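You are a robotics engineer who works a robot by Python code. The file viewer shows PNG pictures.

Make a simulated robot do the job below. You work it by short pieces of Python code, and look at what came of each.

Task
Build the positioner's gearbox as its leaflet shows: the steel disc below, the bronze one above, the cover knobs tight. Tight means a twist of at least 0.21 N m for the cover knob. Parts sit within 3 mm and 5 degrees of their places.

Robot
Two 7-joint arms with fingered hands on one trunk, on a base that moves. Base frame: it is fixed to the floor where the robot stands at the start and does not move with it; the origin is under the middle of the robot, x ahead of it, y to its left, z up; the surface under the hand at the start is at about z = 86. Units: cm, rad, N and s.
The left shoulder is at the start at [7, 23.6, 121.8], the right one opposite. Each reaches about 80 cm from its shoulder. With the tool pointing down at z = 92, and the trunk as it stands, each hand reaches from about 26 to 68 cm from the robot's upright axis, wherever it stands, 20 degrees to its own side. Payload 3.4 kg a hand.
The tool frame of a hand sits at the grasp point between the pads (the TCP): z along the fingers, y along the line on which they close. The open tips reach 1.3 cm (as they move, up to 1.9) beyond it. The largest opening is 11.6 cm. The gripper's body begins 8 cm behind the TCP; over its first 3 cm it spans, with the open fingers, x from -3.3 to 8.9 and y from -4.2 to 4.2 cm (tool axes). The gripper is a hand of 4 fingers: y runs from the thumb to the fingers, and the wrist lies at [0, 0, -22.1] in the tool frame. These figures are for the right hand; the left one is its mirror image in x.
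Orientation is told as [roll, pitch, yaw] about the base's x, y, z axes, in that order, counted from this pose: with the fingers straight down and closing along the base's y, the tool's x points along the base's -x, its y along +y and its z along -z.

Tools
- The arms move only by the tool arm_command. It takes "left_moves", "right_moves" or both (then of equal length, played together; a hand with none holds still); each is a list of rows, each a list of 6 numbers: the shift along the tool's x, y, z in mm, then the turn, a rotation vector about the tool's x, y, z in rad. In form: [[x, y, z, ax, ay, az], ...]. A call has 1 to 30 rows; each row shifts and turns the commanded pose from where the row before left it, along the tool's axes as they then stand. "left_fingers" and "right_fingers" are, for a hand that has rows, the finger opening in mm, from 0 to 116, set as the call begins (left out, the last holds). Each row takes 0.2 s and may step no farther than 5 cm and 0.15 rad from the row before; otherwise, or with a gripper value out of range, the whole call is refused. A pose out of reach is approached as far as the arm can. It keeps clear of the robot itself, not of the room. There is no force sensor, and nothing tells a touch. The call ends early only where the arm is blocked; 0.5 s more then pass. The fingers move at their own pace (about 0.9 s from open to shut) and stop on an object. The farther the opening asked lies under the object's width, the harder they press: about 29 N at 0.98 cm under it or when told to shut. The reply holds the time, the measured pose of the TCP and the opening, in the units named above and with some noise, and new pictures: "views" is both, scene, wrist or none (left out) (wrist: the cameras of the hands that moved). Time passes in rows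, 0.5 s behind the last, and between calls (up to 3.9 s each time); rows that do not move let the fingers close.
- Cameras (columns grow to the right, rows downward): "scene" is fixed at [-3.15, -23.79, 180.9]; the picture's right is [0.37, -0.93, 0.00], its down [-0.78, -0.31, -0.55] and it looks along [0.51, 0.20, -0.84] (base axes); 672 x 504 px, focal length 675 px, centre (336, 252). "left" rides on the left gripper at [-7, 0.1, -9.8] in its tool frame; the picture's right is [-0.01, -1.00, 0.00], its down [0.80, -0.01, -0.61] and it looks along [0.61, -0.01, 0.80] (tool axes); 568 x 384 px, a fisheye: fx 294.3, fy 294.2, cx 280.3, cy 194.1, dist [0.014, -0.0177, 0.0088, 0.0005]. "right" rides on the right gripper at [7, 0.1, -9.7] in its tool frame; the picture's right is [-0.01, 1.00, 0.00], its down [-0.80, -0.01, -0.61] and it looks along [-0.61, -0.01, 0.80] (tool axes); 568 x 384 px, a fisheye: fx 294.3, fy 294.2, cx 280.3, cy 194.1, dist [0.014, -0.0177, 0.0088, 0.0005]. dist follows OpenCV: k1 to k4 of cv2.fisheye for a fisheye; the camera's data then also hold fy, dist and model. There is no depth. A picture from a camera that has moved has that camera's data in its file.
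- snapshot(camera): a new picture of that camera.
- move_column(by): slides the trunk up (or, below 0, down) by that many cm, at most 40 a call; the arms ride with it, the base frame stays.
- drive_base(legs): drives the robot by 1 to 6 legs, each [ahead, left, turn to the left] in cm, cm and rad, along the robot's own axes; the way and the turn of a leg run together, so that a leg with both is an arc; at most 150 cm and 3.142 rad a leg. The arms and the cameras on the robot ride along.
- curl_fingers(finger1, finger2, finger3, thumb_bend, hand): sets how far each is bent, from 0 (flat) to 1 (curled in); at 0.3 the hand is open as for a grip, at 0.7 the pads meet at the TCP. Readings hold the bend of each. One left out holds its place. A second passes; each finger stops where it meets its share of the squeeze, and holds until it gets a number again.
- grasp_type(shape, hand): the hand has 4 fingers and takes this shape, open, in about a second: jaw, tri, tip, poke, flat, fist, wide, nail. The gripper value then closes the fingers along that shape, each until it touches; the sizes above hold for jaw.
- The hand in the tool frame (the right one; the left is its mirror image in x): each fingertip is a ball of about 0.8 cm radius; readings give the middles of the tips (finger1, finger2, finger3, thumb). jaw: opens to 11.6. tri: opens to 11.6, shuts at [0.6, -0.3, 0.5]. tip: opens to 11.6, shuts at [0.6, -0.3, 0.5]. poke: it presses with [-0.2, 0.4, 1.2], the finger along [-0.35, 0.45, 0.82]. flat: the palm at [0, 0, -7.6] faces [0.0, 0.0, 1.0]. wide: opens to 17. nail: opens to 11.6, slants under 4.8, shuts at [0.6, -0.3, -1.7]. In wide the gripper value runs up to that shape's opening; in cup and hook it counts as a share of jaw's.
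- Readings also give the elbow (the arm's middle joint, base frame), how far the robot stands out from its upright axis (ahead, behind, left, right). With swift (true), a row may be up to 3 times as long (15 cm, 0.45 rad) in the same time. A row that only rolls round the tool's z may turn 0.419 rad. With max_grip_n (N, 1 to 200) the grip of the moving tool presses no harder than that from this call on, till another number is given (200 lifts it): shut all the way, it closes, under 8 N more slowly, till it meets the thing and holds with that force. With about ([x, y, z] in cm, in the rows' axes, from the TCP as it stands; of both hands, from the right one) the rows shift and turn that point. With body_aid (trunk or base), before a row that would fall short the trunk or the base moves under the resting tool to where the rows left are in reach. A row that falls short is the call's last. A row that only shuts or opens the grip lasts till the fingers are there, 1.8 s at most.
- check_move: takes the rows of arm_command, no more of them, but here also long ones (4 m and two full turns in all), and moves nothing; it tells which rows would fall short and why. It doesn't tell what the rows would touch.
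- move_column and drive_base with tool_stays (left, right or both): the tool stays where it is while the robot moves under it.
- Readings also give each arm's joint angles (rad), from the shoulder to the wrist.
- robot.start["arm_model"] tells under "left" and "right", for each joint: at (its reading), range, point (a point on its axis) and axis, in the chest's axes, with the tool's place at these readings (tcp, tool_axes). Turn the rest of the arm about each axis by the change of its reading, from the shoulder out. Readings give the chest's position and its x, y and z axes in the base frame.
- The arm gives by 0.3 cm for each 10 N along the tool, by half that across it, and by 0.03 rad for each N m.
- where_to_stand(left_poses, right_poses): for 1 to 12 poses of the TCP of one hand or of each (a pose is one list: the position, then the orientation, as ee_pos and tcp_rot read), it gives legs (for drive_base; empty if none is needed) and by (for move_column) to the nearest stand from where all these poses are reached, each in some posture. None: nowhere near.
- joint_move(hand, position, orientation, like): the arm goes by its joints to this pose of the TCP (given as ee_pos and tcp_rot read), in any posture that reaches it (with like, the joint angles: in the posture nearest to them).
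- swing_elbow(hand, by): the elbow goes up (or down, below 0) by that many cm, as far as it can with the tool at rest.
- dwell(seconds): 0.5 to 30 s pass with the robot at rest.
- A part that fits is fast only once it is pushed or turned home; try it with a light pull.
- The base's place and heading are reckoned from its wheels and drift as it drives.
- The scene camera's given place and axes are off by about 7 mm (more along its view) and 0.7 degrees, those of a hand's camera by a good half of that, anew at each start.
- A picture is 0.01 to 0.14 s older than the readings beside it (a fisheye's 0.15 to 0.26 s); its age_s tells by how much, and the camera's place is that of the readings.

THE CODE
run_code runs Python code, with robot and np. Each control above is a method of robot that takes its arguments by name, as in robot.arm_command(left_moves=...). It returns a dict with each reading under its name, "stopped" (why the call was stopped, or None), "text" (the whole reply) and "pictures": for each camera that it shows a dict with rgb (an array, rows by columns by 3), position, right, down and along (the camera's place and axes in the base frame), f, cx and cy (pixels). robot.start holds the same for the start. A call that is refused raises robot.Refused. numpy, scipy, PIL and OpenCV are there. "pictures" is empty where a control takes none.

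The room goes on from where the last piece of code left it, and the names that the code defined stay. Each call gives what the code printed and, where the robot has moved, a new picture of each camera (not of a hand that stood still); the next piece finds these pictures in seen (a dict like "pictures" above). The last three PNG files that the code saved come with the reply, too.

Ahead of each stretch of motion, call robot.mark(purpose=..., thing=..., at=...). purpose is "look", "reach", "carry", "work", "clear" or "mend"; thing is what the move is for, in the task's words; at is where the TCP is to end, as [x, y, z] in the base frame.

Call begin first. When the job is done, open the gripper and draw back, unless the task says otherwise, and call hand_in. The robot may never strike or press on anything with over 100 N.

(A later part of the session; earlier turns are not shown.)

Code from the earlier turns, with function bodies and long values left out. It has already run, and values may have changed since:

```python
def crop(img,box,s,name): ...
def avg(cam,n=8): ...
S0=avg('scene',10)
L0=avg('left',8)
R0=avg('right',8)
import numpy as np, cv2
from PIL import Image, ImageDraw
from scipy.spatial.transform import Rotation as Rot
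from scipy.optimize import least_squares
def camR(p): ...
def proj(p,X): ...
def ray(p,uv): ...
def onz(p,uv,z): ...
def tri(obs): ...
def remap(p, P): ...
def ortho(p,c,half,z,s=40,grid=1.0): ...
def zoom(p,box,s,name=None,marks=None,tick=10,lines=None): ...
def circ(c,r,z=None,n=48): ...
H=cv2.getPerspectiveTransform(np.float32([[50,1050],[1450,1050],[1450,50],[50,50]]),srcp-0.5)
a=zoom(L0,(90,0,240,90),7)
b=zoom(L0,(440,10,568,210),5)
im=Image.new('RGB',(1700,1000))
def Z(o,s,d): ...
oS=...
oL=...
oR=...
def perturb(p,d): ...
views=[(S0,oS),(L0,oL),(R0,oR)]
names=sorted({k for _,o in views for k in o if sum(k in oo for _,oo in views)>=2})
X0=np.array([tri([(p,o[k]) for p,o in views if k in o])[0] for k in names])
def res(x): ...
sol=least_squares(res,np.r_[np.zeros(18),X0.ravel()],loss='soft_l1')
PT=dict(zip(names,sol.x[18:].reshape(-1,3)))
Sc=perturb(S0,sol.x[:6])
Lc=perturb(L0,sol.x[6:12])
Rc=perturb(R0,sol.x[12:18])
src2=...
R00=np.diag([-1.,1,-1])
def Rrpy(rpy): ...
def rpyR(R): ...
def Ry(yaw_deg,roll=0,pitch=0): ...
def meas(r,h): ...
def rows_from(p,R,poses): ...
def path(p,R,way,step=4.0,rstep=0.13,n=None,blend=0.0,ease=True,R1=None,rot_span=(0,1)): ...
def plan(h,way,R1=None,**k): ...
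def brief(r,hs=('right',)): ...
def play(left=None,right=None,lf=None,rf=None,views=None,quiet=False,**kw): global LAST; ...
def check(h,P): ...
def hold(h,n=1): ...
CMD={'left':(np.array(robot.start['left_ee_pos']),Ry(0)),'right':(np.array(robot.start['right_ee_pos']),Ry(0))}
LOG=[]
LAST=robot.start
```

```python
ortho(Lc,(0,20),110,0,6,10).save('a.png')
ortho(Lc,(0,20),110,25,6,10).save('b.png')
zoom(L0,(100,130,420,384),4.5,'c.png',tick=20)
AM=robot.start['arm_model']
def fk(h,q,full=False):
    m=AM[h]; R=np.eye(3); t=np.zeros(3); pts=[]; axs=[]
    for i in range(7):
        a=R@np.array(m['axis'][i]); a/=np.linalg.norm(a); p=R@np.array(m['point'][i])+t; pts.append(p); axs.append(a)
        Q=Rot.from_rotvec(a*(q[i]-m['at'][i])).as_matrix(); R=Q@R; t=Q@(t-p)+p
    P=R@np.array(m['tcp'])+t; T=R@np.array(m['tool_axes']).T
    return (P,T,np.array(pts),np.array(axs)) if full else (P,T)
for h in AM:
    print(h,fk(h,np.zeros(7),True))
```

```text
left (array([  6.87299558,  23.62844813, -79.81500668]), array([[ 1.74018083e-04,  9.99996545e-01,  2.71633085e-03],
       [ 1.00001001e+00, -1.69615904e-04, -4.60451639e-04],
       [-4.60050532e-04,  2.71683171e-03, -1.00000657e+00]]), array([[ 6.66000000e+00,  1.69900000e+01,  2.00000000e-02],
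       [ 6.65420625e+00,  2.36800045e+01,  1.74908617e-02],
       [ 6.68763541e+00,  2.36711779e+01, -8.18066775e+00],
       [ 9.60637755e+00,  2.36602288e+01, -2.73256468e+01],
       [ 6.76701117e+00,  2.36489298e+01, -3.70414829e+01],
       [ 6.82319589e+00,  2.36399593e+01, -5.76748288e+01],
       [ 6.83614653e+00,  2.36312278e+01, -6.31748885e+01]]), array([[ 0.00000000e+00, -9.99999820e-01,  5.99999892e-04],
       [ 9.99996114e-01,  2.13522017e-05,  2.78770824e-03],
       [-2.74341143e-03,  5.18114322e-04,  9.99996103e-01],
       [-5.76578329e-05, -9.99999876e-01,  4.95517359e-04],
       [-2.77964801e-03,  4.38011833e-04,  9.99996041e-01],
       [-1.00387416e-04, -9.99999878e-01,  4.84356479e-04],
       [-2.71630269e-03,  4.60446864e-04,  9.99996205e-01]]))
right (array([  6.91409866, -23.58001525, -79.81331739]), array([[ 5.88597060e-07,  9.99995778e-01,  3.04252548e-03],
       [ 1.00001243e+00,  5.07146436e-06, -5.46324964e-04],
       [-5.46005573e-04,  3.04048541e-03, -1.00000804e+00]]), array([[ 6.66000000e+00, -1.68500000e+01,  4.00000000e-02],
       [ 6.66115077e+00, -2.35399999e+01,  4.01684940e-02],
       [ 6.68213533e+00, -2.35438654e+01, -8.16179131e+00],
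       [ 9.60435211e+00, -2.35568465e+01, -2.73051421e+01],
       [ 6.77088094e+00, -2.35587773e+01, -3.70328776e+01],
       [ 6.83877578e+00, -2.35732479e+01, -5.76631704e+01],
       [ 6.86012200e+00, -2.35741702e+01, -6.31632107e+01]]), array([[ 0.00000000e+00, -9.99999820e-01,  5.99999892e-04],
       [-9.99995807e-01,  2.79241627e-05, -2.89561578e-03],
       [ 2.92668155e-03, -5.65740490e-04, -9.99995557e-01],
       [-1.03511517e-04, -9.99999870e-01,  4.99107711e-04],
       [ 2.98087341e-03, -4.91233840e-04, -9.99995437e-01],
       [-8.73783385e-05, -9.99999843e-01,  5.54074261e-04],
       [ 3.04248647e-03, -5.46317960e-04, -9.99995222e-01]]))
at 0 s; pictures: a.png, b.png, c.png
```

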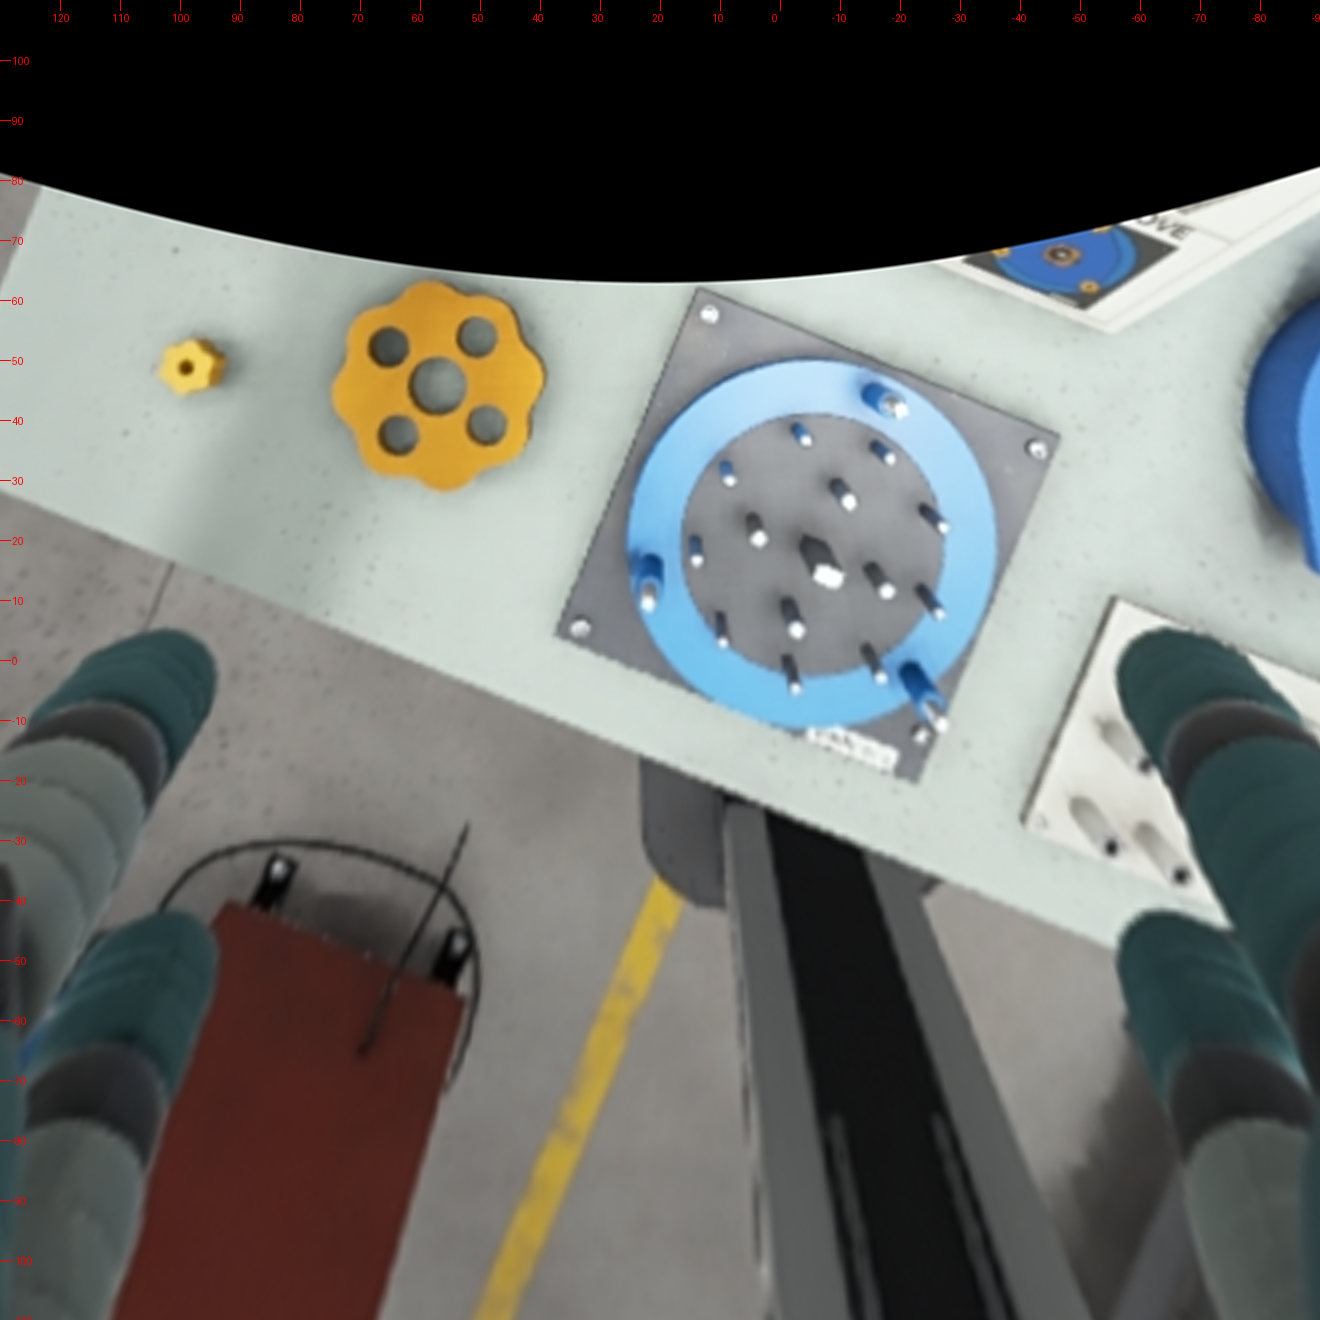

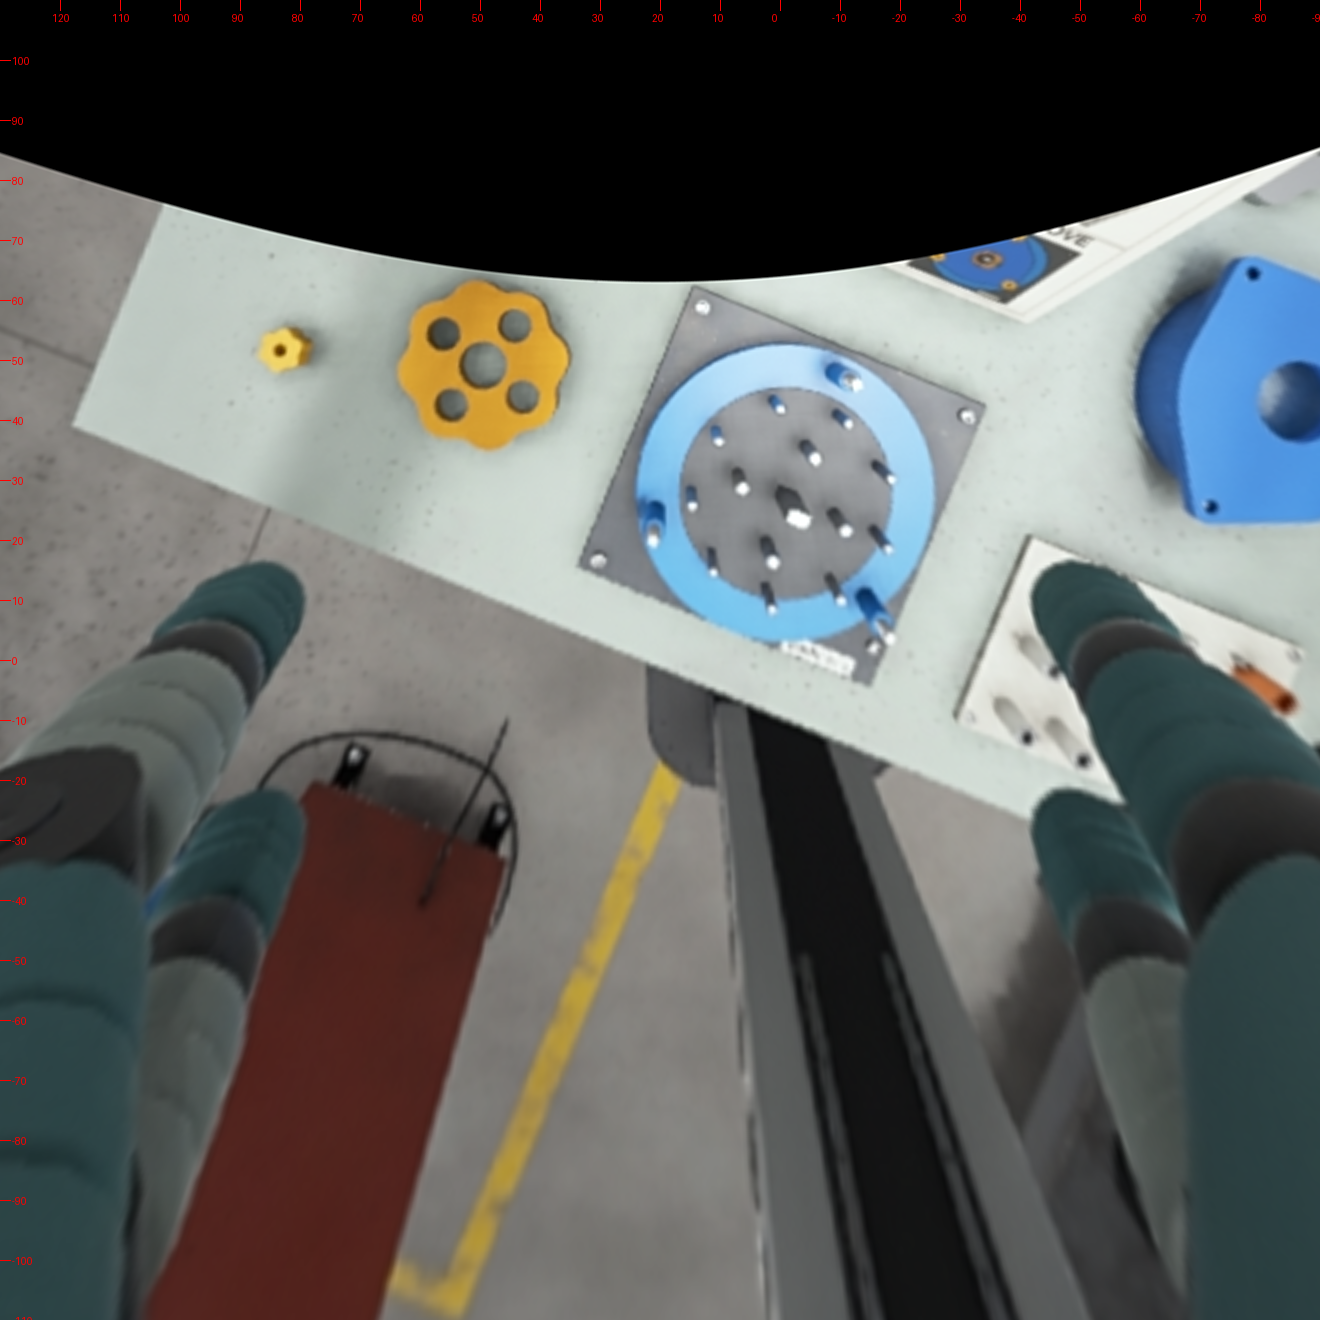

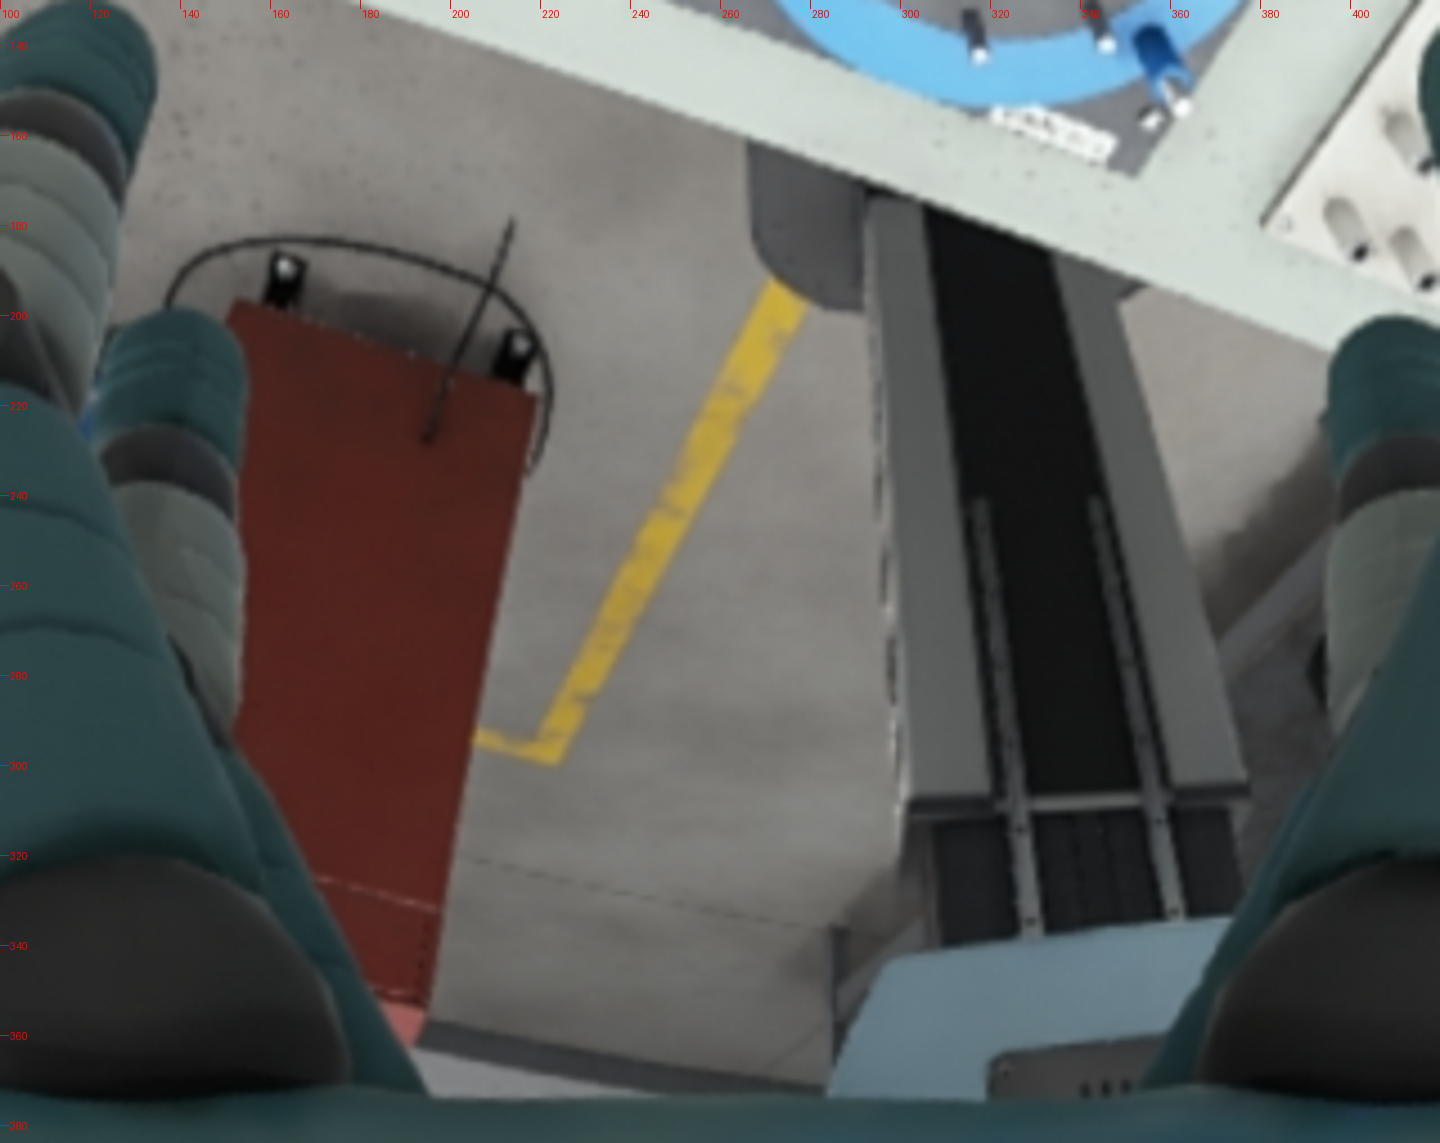

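```python
print('feet',onz(Sc,np.array([176.,350]),0),onz(Sc,np.array([505.,462]),0))
print('table corners',onz(Sc,np.array([34.,162]),86),onz(Rc,np.array([175.,218]),86),onz(Lc,np.array([50.,90]),86))
def Rz(a): return Rot.from_euler('z',a).as_matrix()
def ik(h,P,T,q0,elb=None,w=0.02):
    rg=np.array(AM[h]['range']); mid=rg.mean(1); half=(rg[:,1]-rg[:,0])/2
    def f(q):
        p,R=fk(h,q); return np.r_[(p-P),20*Rot.from_matrix(R@T.T).as_rotvec(),w*((q-mid)/half)**3*3]
    s=least_squares(f,np.clip(q0,rg[:,0]+1e-3,rg[:,1]-1e-3),bounds=(rg[:,0],rg[:,1]),max_nfev=60)
    return s.x,np.linalg.norm(s.fun[:6]),np.minimum(s.x-rg[:,0],rg[:,1]-s.x)
def tochest(P,T,st):
    Q=Rz(st[2]); return Q.T@(np.array(P)-[st[0],st[1],st[3]]),Q.T@T
tg=[(34.3,-4.8,89.5),(28.4,-19.1,89.5),(28.4,-19.1,95),(31.4,-12,95),(36.5,-21.3,89.5),(42.3,-8.6,89.5),(55.5,11.1,91),(55.5,11.1,97),(53.5,14.9,91),(45.5,15.3,91),(30,-28.5,87)]
for st in [(0,22,0,121.8),(2,22,-.2,121.8),(7,24,-.39,121.8),(7,27,-.39,121.8),(9,27,-.39,124),(9,24,-.39,126)]:
    print(st); q=np.array([1.6,0.8,1.4,1.5,1.5,-1.5,0])
    for t in tg:
        P,T=tochest(t,Ry(-22),st); q,e,m=ik('right',P,T,q)
        print('  ',t,q.round(2),round(e,3),m[:6].min().round(2),fk('right',q,True)[2][3].round(0))
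```

```text
feet [58.25350016 52.58324977  0.        ] [ 60.90912451 -44.94508804   0.        ]
table corners [53.170759   59.58343152 86.        ] [ 71.26552571 -49.85401754  86.        ] [53.29303595 59.63169666 86.        ]
(0, 22, 0, 121.8)
   (34.3, -4.8, 89.5) [ 0.54  1.27 -0.85  2.27  1.19 -1.53 -0.28] 0.0 0.24 [ 14. -49.  -8.]
   (28.4, -19.1, 89.5) [ 0.52  1.91 -1.06  2.27  1.48 -1.   -0.71] 0.0 0.25 [  5. -50.   7.]
   (28.4, -19.1, 95) [ 0.74  1.99 -1.07  2.32  1.61 -1.16 -0.78] 0.0 0.19 [  2. -50.   7.]
   (31.4, -12, 95) [ 0.32  1.78 -0.58  2.37  1.54 -1.26 -0.48] 0.001 0.15 [  8. -51.   5.]
   (36.5, -21.3, 89.5) [ 0.16  1.63 -0.53  1.95  1.49 -1.21 -0.82] 0.0 0.56 [  9. -51.   1.]
   (42.3, -8.6, 89.5) [ 0.68  1.13 -0.86  1.93  1.21 -1.58 -0.52] 0.002 0.43 [ 17. -47.  -9.]
   (55.5, 11.1, 91) [ 1.33  0.37 -1.47  1.18  1.36 -1.5  -0.38] 0.001 0.51 [ 33. -31.  -6.]
   (55.5, 11.1, 97) [ 1.55  0.39 -1.63  1.23  1.58 -1.5  -0.35] 0.0 0.51 [ 33. -31.  -1.]
   (53.5, 14.9, 91) [ 1.42  0.32 -1.62  1.24  1.47 -1.43 -0.26] 0.0 0.58 [ 33. -29.  -4.]
   (45.5, 15.3, 91) [ 1.45  0.48 -1.69  1.66  1.45 -1.41  0.01] 0.0 0.6 [ 32. -34.  -3.]
   (30, -28.5, 87) [ 0.77  1.83 -1.32  1.92  1.57 -1.01 -1.07] 0.0 0.59 [  4. -51.   4.]
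(2, 22, -0.2, 121.8)
   (34.3, -4.8, 89.5) [ 0.92  1.02 -1.22  2.17  1.18 -1.57 -0.3 ] 0.002 0.35 [ 20. -45.  -9.]
   (28.4, -19.1, 89.5) [ 0.45  1.56 -0.8   2.2   1.35 -1.3  -0.72] 0.0 0.31 [ 10. -51.  -1.]
   (28.4, -19.1, 95) [ 0.12  1.7  -0.34  2.25  1.53 -1.32 -0.73] 0.0 0.26 [  9. -51.   3.]
   (31.4, -12, 95) [ 0.79  1.31 -0.92  2.28  1.37 -1.61 -0.49] 0.001 0.24 [ 14. -49.  -5.]
   (36.5, -21.3, 89.5) [ 0.9   1.28 -1.12  1.86  1.34 -1.43 -0.83] 0.001 0.57 [ 15. -49.  -5.]
   (42.3, -8.6, 89.5) [ 1.31  0.92 -1.57  1.81  1.37 -1.41 -0.49] 0.0 0.6 [ 25. -44.  -5.]
   (55.5, 11.1, 91) [ 1.39  0.04 -1.58  0.94  1.44 -1.45 -0.49] 0.0 0.45 [ 34. -22.  -5.]
   (55.5, 11.1, 97) [ 1.54  0.07 -1.62  1.    1.58 -1.51 -0.46] 0.0 0.47 [ 34. -23.  -1.]
   (53.5, 14.9, 91) [ 1.4   0.01 -1.61  1.01  1.45 -1.45 -0.37] 0.0 0.41 [ 34. -21.  -5.]
   (45.5, 15.3, 91) [ 1.45  0.2  -1.7   1.51  1.46 -1.41 -0.07] 0.0 0.59 [ 34. -26.  -4.]
   (30, -28.5, 87) [ 0.51  1.54 -0.89  1.86  1.43 -1.22 -1.04] 0.0 0.65 [ 10. -51.  -2.]
(7, 24, -0.39, 121.8)
   (34.3, -4.8, 89.5) [ 1.02  0.93 -1.35  2.17  1.18 -1.57 -0.37] 0.002 0.34 [ 23. -44.  -9.]
   (28.4, -19.1, 89.5) [ 0.91  1.41 -1.23  2.16  1.31 -1.37 -0.82] 0.0 0.35 [ 13. -50.  -3.]
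   (28.4, -19.1, 95) [ 1.1   1.46 -1.25  2.22  1.44 -1.49 -0.82] 0.0 0.3 [ 12. -50.  -2.]
   (31.4, -12, 95) [ 1.38  1.24 -1.54  2.26  1.43 -1.5  -0.55] 0.0 0.25 [ 18. -48.  -2.]
   (36.5, -21.3, 89.5) [ 1.21  1.15 -1.46  1.83  1.37 -1.4  -0.89] 0.0 0.61 [ 20. -47.  -4.]
   (42.3, -8.6, 89.5) [ 1.35  0.79 -1.63  1.81  1.37 -1.41 -0.54] 0.0 0.6 [ 27. -41.  -5.]
   (55.5, 11.1, 91) [ 1.39 -0.07 -1.61  1.01  1.44 -1.45 -0.49] 0.0 0.34 [ 33. -19.  -5.]
   (55.5, 11.1, 97) [ 1.55 -0.05 -1.64  1.07  1.59 -1.5  -0.46] 0.0 0.36 [ 34. -19.  -1.]
   (53.5, 14.9, 91) [ 1.4  -0.1  -1.63  1.09  1.44 -1.45 -0.37] 0.0 0.3 [ 33. -18.  -5.]
   (45.5, 15.3, 91) [ 1.45  0.09 -1.72  1.57  1.45 -1.41 -0.08] 0.0 0.49 [ 34. -23.  -4.]
   (30, -28.5, 87) [ 0.93  1.37 -1.26  1.81  1.38 -1.3  -1.13] 0.0 0.71 [ 14. -50.  -4.]
(7, 27, -0.39, 121.8)
   (34.3, -4.8, 89.5) [ 0.98  0.99 -1.28  2.15  1.19 -1.56 -0.47] 0.002 0.37 [ 21. -45.  -9.]
   (28.4, -19.1, 89.5) [ 0.87  1.44 -1.18  2.09  1.35 -1.36 -0.92] 0.0 0.43 [ 12. -50.  -3.]
   (28.4, -19.1, 95) [ 1.05  1.48 -1.19  2.14  1.46 -1.48 -0.93] 0.0 0.38 [ 12. -51.  -2.]
   (31.4, -12, 95) [ 1.34  1.29 -1.48  2.21  1.44 -1.5  -0.66] 0.0 0.31 [ 17. -49.  -2.]
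   (36.5, -21.3, 89.5) [ 1.2   1.17 -1.43  1.75  1.39 -1.4  -0.99] 0.0 0.61 [ 19. -48.  -4.]
   (42.3, -8.6, 89.5) [ 1.34  0.84 -1.6   1.77  1.38 -1.41 -0.63] 0.0 0.6 [ 26. -42.  -5.]
   (55.5, 11.1, 91) [ 1.4   0.01 -1.62  1.06  1.45 -1.45 -0.52] 0.0 0.42 [ 34. -21.  -5.]
   (55.5, 11.1, 97) [ 1.56  0.03 -1.65  1.11  1.59 -1.5  -0.5 ] 0.0 0.44 [ 34. -22.  -0.]
   (53.5, 14.9, 91) [ 1.41 -0.01 -1.64  1.15  1.45 -1.45 -0.39] 0.0 0.39 [ 34. -20.  -5.]
   (45.5, 15.3, 91) [ 1.46  0.18 -1.72  1.62  1.46 -1.41 -0.12] 0.0 0.58 [ 34. -26.  -3.]
   (30, -28.5, 87) [ 1.01  1.36 -1.32  1.7   1.42 -1.29 -1.23] 0.001 0.72 [ 14. -50.  -4.]
(9, 27, -0.39, 124)
   (34.3, -4.8, 89.5) [ 1.03  1.06 -1.42  2.19  1.17 -1.46 -0.44] 0.001 0.32 [ 21. -46.  -8.]
   (28.4, -19.1, 89.5) [ 0.65  1.48 -1.04  2.11  1.3  -1.28 -0.93] 0.0 0.4 [ 11. -51.  -3.]
   (28.4, -19.1, 95) [ 0.67  1.55 -0.9   2.18  1.42 -1.4  -0.94] 0.0 0.33 [ 10. -51.  -1.]
   (31.4, -12, 95) [ 1.16  1.35 -1.39  2.26  1.37 -1.46 -0.67] 0.0 0.25 [ 15. -50.  -3.]
   (36.5, -21.3, 89.5) [ 1.07  1.21 -1.37  1.79  1.35 -1.35 -0.99] 0.0 0.65 [ 18. -48.  -5.]
   (42.3, -8.6, 89.5) [ 1.25  0.89 -1.57  1.83  1.31 -1.39 -0.62] 0.0 0.62 [ 25. -43.  -6.]
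   (55.5, 11.1, 91) [ 1.36  0.08 -1.63  1.18  1.4  -1.42 -0.46] 0.0 0.48 [ 34. -23.  -6.]
   (55.5, 11.1, 97) [ 1.52  0.1  -1.66  1.25  1.56 -1.46 -0.43] 0.0 0.5 [ 34. -23.  -2.]
   (53.5, 14.9, 91) [ 1.36  0.04 -1.65  1.26  1.4  -1.42 -0.33] 0.0 0.44 [ 33. -22.  -6.]
   (45.5, 15.3, 91) [ 1.4   0.21 -1.74  1.69  1.38 -1.39 -0.07] 0.0 0.61 [ 34. -26.  -5.]
   (30, -28.5, 87) [ 0.94  1.4  -1.34  1.72  1.41 -1.21 -1.24] 0.001 0.79 [ 13. -50.  -4.]
(9, 24, -0.39, 126)
   (34.3, -4.8, 89.5) [ 0.65  0.91 -1.11  2.18  0.97 -1.62 -0.45] 0.001 0.33 [ 19. -43. -14.]
   (28.4, -19.1, 89.5) [ 0.1   1.32 -0.5   2.16  1.13 -1.4  -0.88] 0.0 0.36 [ 10. -50.  -8.]
   (28.4, -19.1, 95) [ 0.48  1.48 -0.77  2.24  1.33 -1.4  -0.83] 0.0 0.27 [ 11. -51.  -3.]
   (31.4, -12, 95) [ 1.14  1.28 -1.44  2.29  1.29 -1.44 -0.55] 0.0 0.22 [ 16. -49.  -4.]
   (36.5, -21.3, 89.5) [ 1.02  1.18 -1.37  1.84  1.28 -1.33 -0.9 ] 0.0 0.67 [ 18. -48.  -6.]
   (42.3, -8.6, 89.5) [ 1.2   0.82 -1.58  1.83  1.25 -1.37 -0.53] 0.0 0.64 [ 26. -42.  -7.]
   (55.5, 11.1, 91) [ 1.29 -0.02 -1.61  1.1   1.34 -1.41 -0.44] 0.0 0.39 [ 33. -20.  -7.]
   (55.5, 11.1, 97) [ 1.46  0.01 -1.65  1.19  1.5  -1.46 -0.39] 0.0 0.42 [ 34. -21.  -3.]
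   (53.5, 14.9, 91) [ 1.29 -0.06 -1.63  1.17  1.33 -1.42 -0.32] 0.0 0.34 [ 33. -19.  -8.]
   (45.5, 15.3, 91) [ 1.33  0.11 -1.73  1.61  1.32 -1.4  -0.04] 0.0 0.52 [ 33. -24.  -7.]
   (30, -28.5, 87) [ 0.89  1.38 -1.35  1.79  1.34 -1.17 -1.13] 0.0 0.72 [ 13. -50.  -4.]
at 0 s; pictures: none, as the robot has not moved
```

```python
robot.mark(purpose='reach',thing='steel roller',at=[34.3,-4.8,100])
r=robot.drive_base(legs=[[2.1,28.1,-0.39]]); print(r['text'])
r=robot.grasp_type(shape='tri',hand='right'); print(r['text'])
LAST=r
```

```text
clock: 2.8
left_ee_pos: [66.19, 21.99, 119.98]
left_tcp_rot: [0.0, 0.002, -0.39]
left_grip_width: 11.59
left_shape: jaw
left_bend: [0.3, 0.3, 0.3, 0.3]
left_fingertips: [[-1.93, 6.6, 0.5], [1.91, 6.62, 0.51], [1.83, -6.54, 0.48], [-1.89, -6.66, 0.48]]
left_joint angles: [1.806, 0.408, -1.299, 0.923, -1.593, 1.991, -1.025]
left_elbow: [49.39, 44.15, 128.8]
right_ee_pos: [33.96, -14.23, 118.37]
right_tcp_rot: [0.0, 0.0, -0.387]
right_grip_width: 11.6
right_shape: jaw
right_bend: [0.3, 0.3, 0.3, 0.3]
right_fingertips: [[1.89, 6.54, 0.53], [-1.91, 6.6, 0.47], [-1.86, -6.62, 0.54], [1.97, -6.59, 0.51]]
right_joint angles: [-0.363, 2.33, 0.665, 1.85, 2.281, -1.546, -0.92]
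right_elbow: [6.32, -18.07, 139.76]
trunk travel left (down, up): [-72.5, 21.5]
robot x, y, heading: [7.35, 27.34, -0.391]
stands out: [65.8, 26.5, 36.7, 52.5]
chest position: [5.64, 25.42, 122.07]
chest axes: [[0.9246, -0.3808, 0.0094], [0.3806, 0.9246, 0.0175], [-0.0153, -0.0126, 0.9998]]
clock: 3.7
left_ee_pos: [65.63, 22.02, 120.17]
left_tcp_rot: [0.004, -0.004, -0.39]
left_grip_width: 11.59
left_shape: jaw
left_bend: [0.3, 0.3, 0.3, 0.3]
left_fingertips: [[-1.93, 6.6, 0.5], [1.91, 6.62, 0.51], [1.83, -6.54, 0.48], [-1.89, -6.66, 0.48]]
left_joint angles: [1.808, 0.384, -1.306, 0.897, -1.599, 1.99, -1.031]
left_elbow: [49.24, 43.44, 128.76]
right_ee_pos: [33.7, -14.02, 118.28]
right_tcp_rot: [0.002, -0.001, -0.385]
right_grip_width: 11.6
right_shape: tri
right_bend: [0.3, 0.3, 0.3, 0.3]
right_fingertips: [[1.89, 6.54, 0.53], [-1.91, 6.6, 0.47], [-1.86, -6.62, 0.54], [1.97, -6.59, 0.51]]
right_joint angles: [-0.379, 2.327, 0.66, 1.84, 2.274, -1.539, -0.935]
right_elbow: [6.53, -18.48, 139.64]
trunk travel left (down, up): [-72.5, 21.5]
robot x, y, heading: [6.87, 27.13, -0.388]
stands out: [65.3, 26.7, 36.4, 52.2]
chest position: [4.88, 25.94, 122.08]
chest axes: [[0.9248, -0.3802, 0.0154], [0.38, 0.9249, 0.0152], [-0.02, -0.0082, 0.9998]]
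at 4 s; pictures: scene, right, left
```

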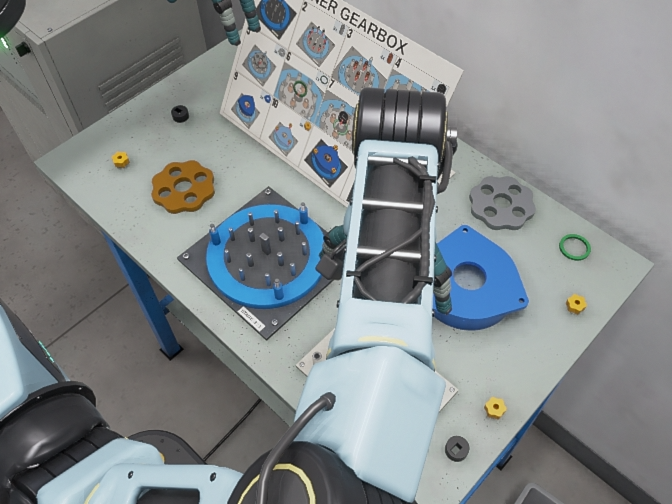

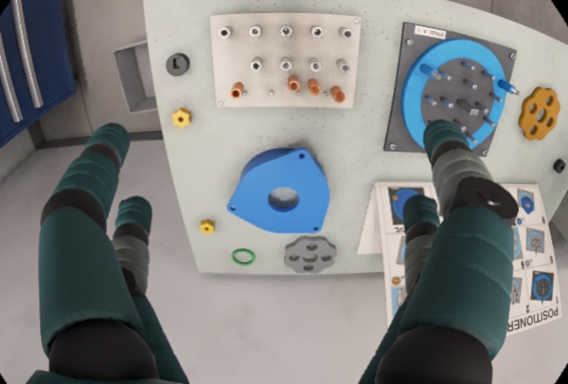

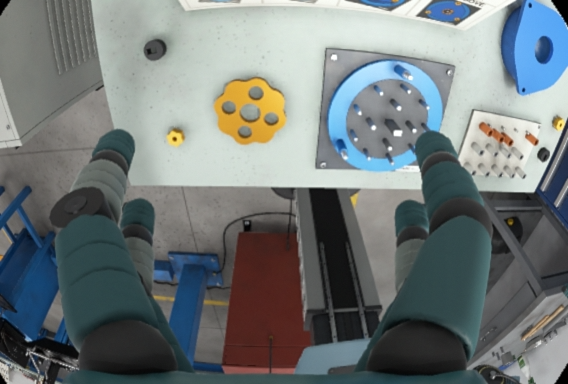

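```python
def nopic(p): return {k:v for k,v in p.items() if k not in('rgb','rgbf')}
print(nopic(seen['right'])); print(nopic(seen['left']))
S1=avg('scene',4); L1=avg('left',6); R1=avg('right',6)
print(nopic(R1)); print(nopic(L1))
im=cv2.warpPerspective(S1['rgb'],H,(1500,1100),flags=cv2.INTER_LANCZOS4|cv2.WARP_INVERSE_MAP)
Image.fromarray(im).save('a.png')
zoom(R1,(160,0,370,135),7,'b.png')
zoom(L1,(300,35,568,190),6,'c.png')
```

```text
{'position': array([ 27.06, -11.36, 127.99]), 'right': array([0.3804, 0.9249, 0.0029]), 'down': array([ 0.7344, -0.304 ,  0.6069]), 'along': array([ 0.5622, -0.2287, -0.7948]), 'f': 294.3, 'cx': 280.3, 'cy': 194.1, 'fy': 294.2, 'dist': array([ 0.014 , -0.0177,  0.0088,  0.0005]), 'model': 'fisheye', 'age_s': 0.232}
{'position': array([ 72.12,  19.36, 129.86]), 'right': array([-0.3707, -0.9287, -0.004 ]), 'down': array([-0.7412,  0.2933,  0.6038]), 'along': array([-0.5597,  0.2268, -0.7971]), 'f': 294.3, 'cx': 280.3, 'cy': 194.1, 'fy': 294.2, 'dist': array([ 0.014 , -0.0177,  0.0088,  0.0005]), 'model': 'fisheye', 'age_s': 0.183}
{'position': array([ 27.06, -11.36, 127.99]), 'right': array([0.3804, 0.9249, 0.0029]), 'down': array([ 0.7344, -0.304 ,  0.6069]), 'along': array([ 0.5622, -0.2287, -0.7948]), 'f': 294.3, 'cx': 280.3, 'cy': 194.1, 'fy': 294.2, 'dist': array([ 0.014 , -0.0177,  0.0088,  0.0005]), 'model': 'fisheye', 'age_s': 0.232, 'std': np.float32(4.040075)}
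{'position': array([ 72.12,  19.36, 129.86]), 'right': array([-0.3707, -0.9287, -0.004 ]), 'down': array([-0.7412,  0.2933,  0.6038]), 'along': array([-0.5597,  0.2268, -0.7971]), 'f': 294.3, 'cx': 280.3, 'cy': 194.1, 'fy': 294.2, 'dist': array([ 0.014 , -0.0177,  0.0088,  0.0005]), 'model': 'fisheye', 'age_s': 0.183, 'std': np.float32(2.4273531)}
at 4 s; pictures: a.png, b.png, c.png
```

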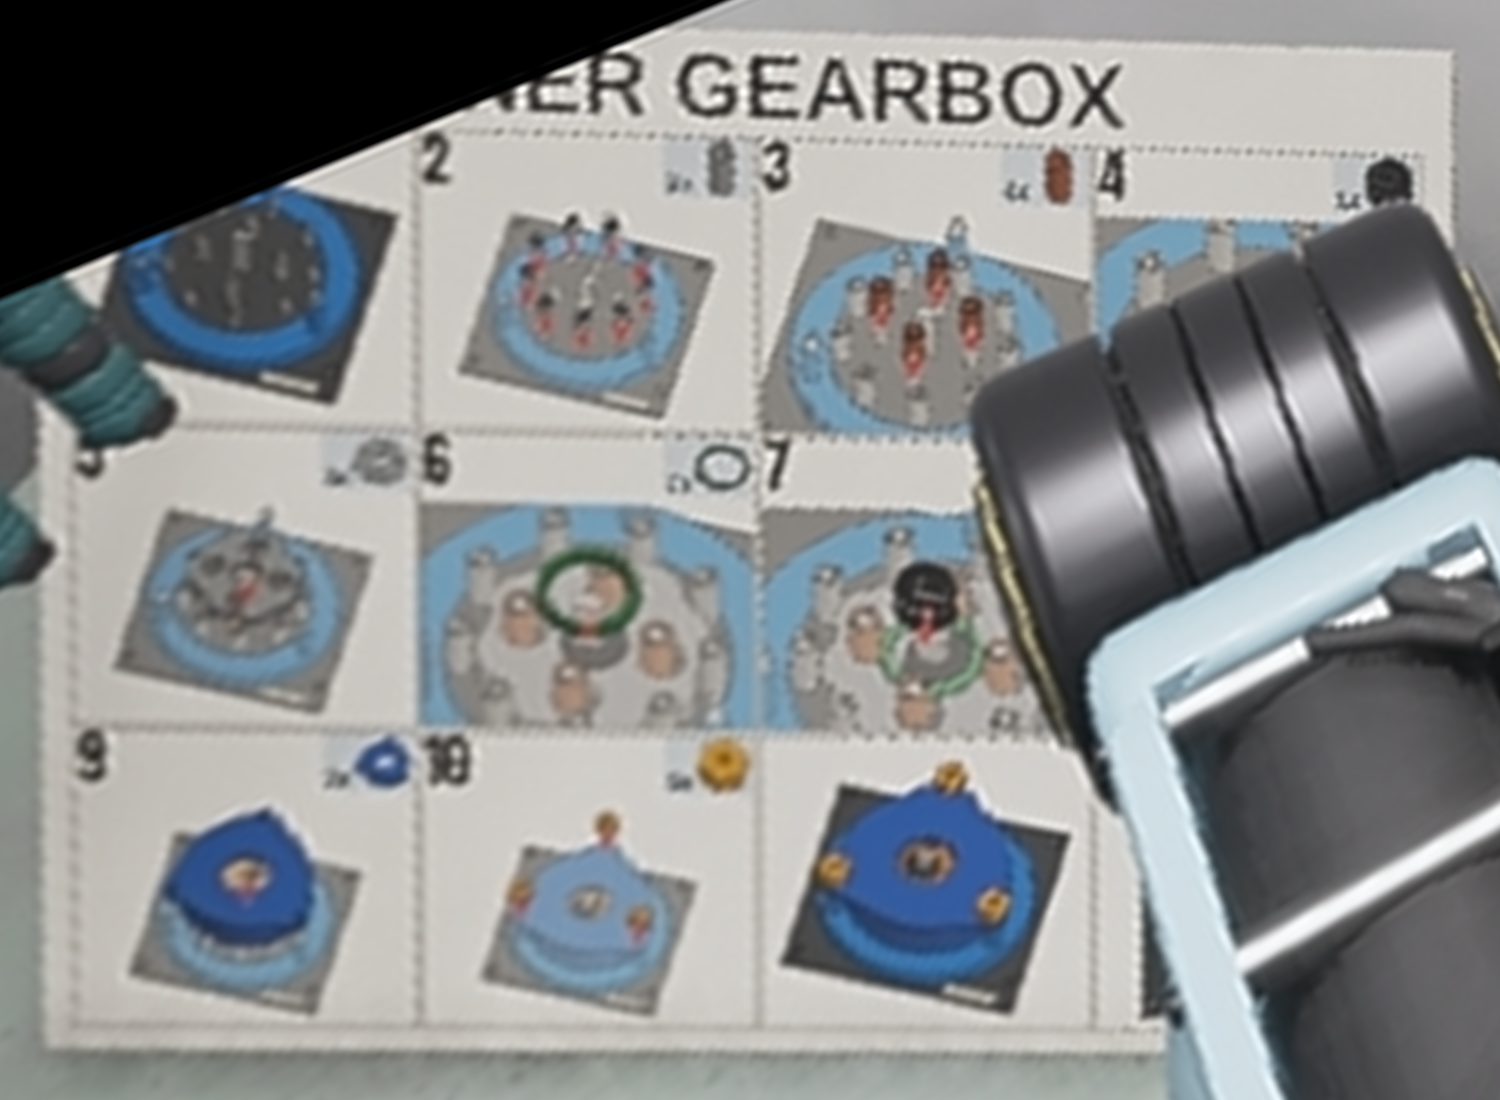

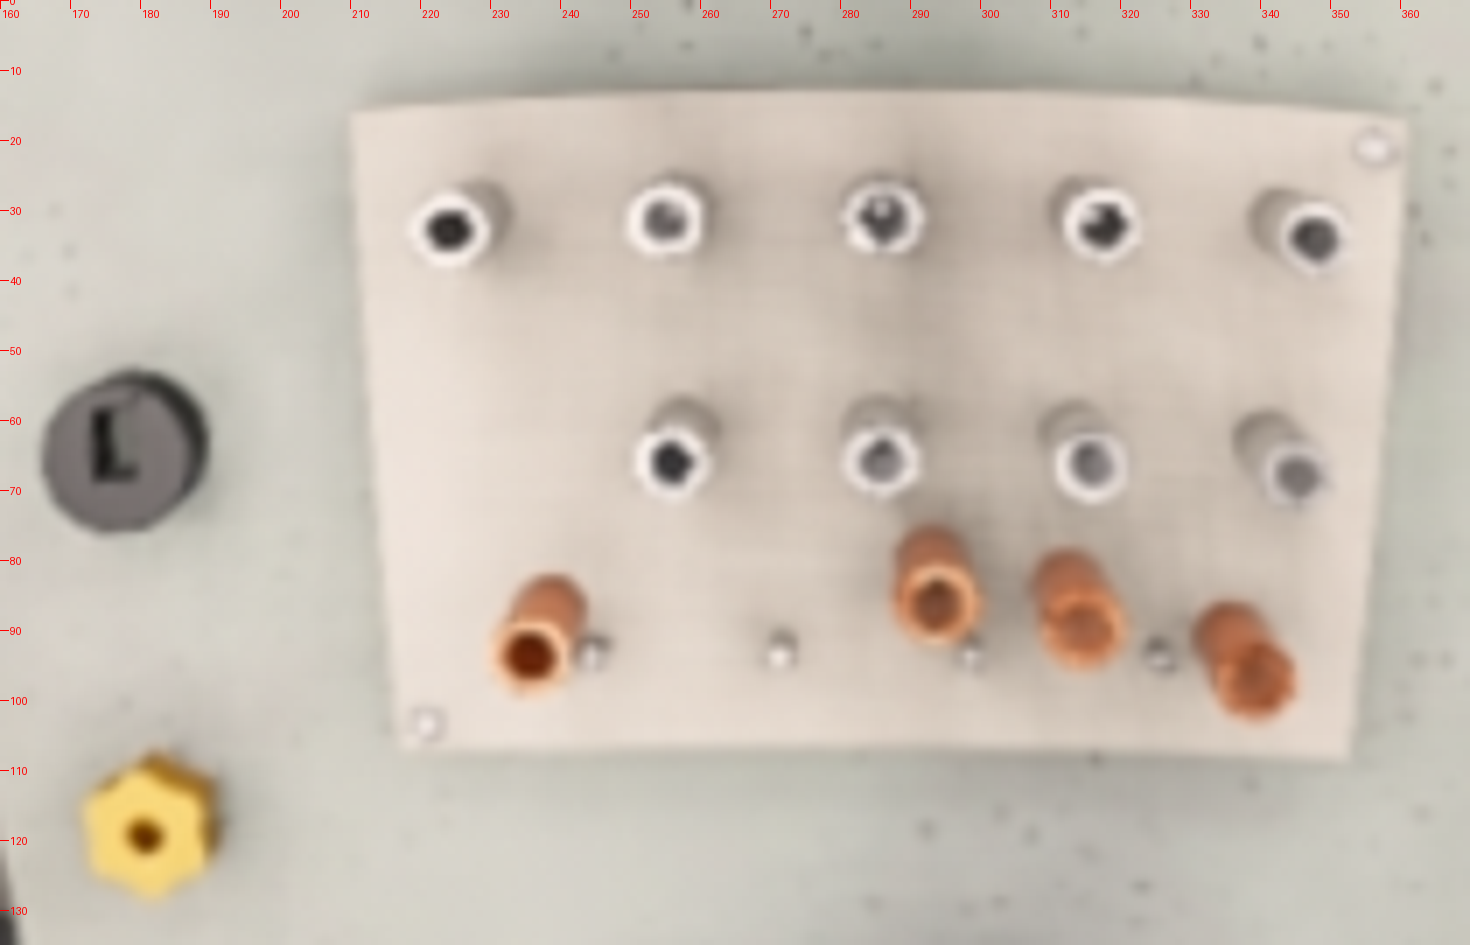

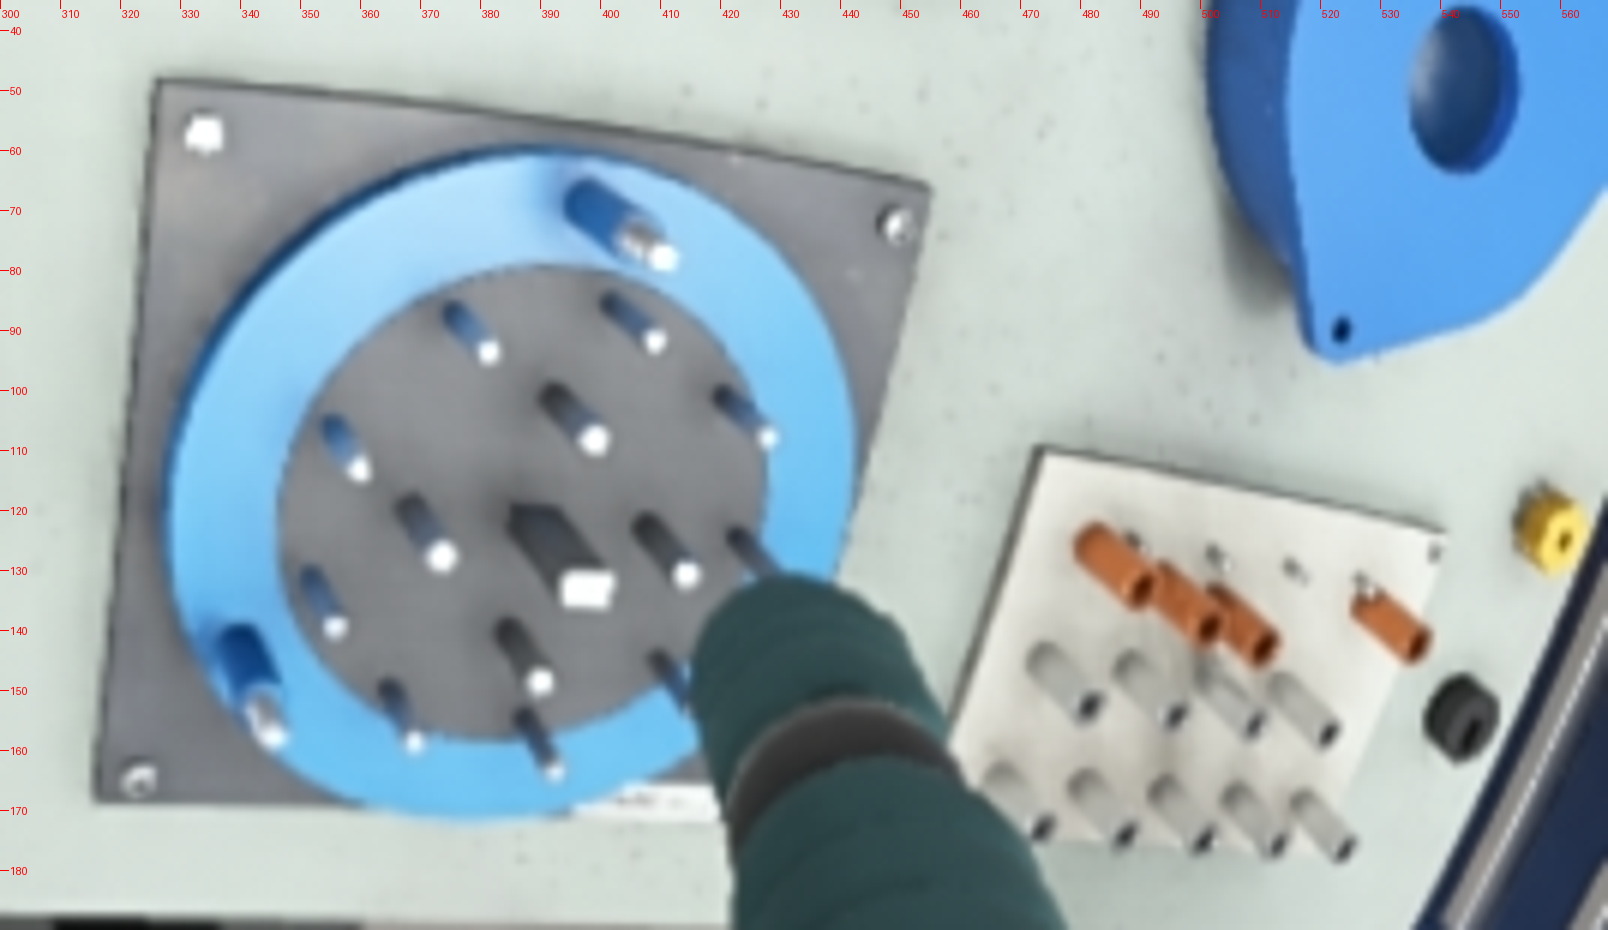

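```python
TH=np.radians(-22.4); U=np.array([np.cos(TH),np.sin(TH),0]); V=np.array([-np.sin(TH),np.cos(TH),0]); ZZ=np.array([0,0,1.])
CMD['left']=meas(LAST,'left'); CMD['right']=meas(LAST,'right')
park=np.array([57.9,31.3,96.5])
Pl=plan('left',[park+[0,0,9],park],Ry(67.6),blend=7)
print(check('left',Pl))
robot.mark(purpose='clear',thing='gearbox',at=list(park))
r=play(left=Pl); print(r['chest position'],r['robot x, y, heading'],r['right_ee_pos'])
robot.mark(purpose='reach',thing='steel roller',at=[34.3,-4.8,100])
r=robot.joint_move(hand='right',position=[34.3,-4.8,101],orientation=[0,0,TH],like=[1.4,1.05,-1.45,2.2,1.55,-1.55,-0.45]); print(r['text']); LAST=r
```

```text
every row is in reach
left fingertips at the last pose, as now bent (base frame): [[53.0, 35.5, 95.8], [51.6, 32.0, 95.8], [63.8, 27.0, 95.7], [65.2, 30.5, 95.7]]
left t=7.7 pos [58.52 31.3  96.34] rpy [ 0.000e+00 -6.000e-02  6.772e+01] err [ 0.62  0.   -0.16] [ 0.05 -0.02  0.12] w 11.59 stopped None
   tips [[-1.93, 6.6, 0.5], [1.91, 6.62, 0.51], [1.83, -6.54, 0.48], [-1.89, -6.66, 0.48]] q [1.524, 0.979, -1.649, 1.792, -1.602, 1.463, 0.812]
[5.2, 26.16, 121.9] [7.53, 27.3, -0.385] [34.16, -13.81, 118.28]
clock: 11.3
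left_ee_pos: [58.52, 31.31, 96.34]
left_tcp_rot: [0.0, -0.001, 1.182]
left_grip_width: 11.59
left_shape: jaw
left_bend: [0.3, 0.3, 0.3, 0.3]
left_fingertips: [[-1.93, 6.6, 0.5], [1.91, 6.62, 0.51], [1.83, -6.54, 0.48], [-1.89, -6.66, 0.48]]
left_joint angles: [1.525, 0.979, -1.648, 1.792, -1.602, 1.464, 0.812]
left_elbow: [46.98, 59.36, 120.67]
right_ee_pos: [34.36, -4.78, 101.1]
right_tcp_rot: [-0.002, 0.0, -0.389]
right_grip_width: 11.6
right_shape: tri
right_bend: [0.3, 0.3, 0.3, 0.3]
right_fingertips: [[1.89, 6.54, 0.53], [-1.91, 6.6, 0.47], [-1.86, -6.62, 0.54], [1.97, -6.59, 0.51]]
right_joint angles: [1.44, 0.976, -1.395, 2.168, 1.555, -1.686, -0.384]
right_elbow: [13.34, -23.74, 120.0]
trunk travel left (down, up): [-72.5, 21.5]
robot x, y, heading: [7.53, 27.3, -0.385]
stands out: [53.3, 26.6, 49.9, 52.7]
chest position: [5.31, 26.33, 121.75]
chest axes: [[0.9262, -0.3768, 0.0135], [0.3766, 0.9263, 0.0125], [-0.0173, -0.0065, 0.9998]]
at 11 s; pictures: scene, right, left
```

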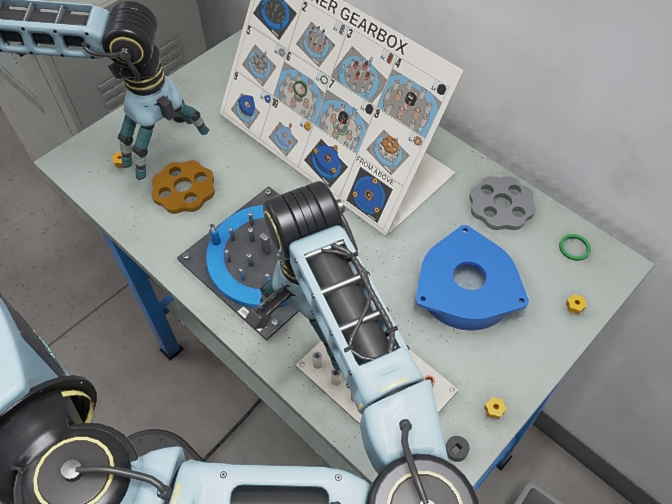

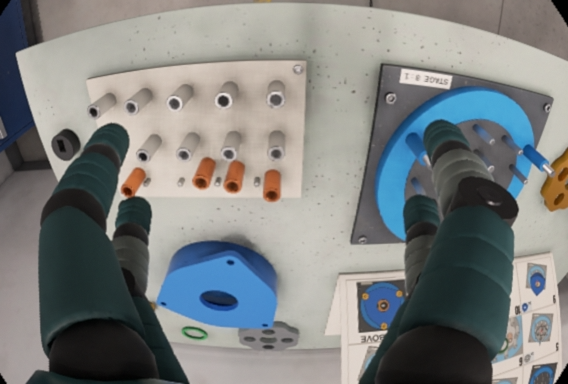

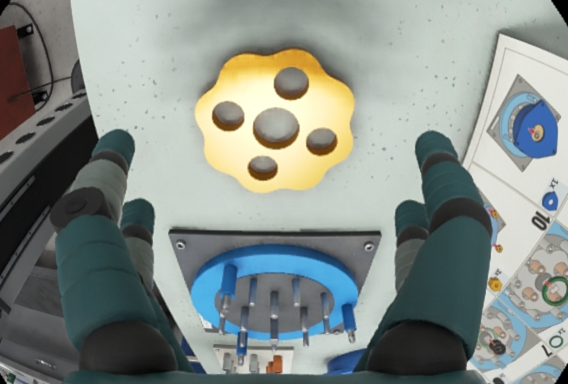

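```python
S2=avg('scene',3); L2=avg('left',6); R2=avg('right',6)
zoom(R2,(80,50,320,210),6,'a.png')
zoom(L2,(160,215,390,384),6.5,'b.png')
zoom(R2,(345,55,568,255),6,'c.png')
```

```text
at 11 s; pictures: a.png, b.png, c.png
```

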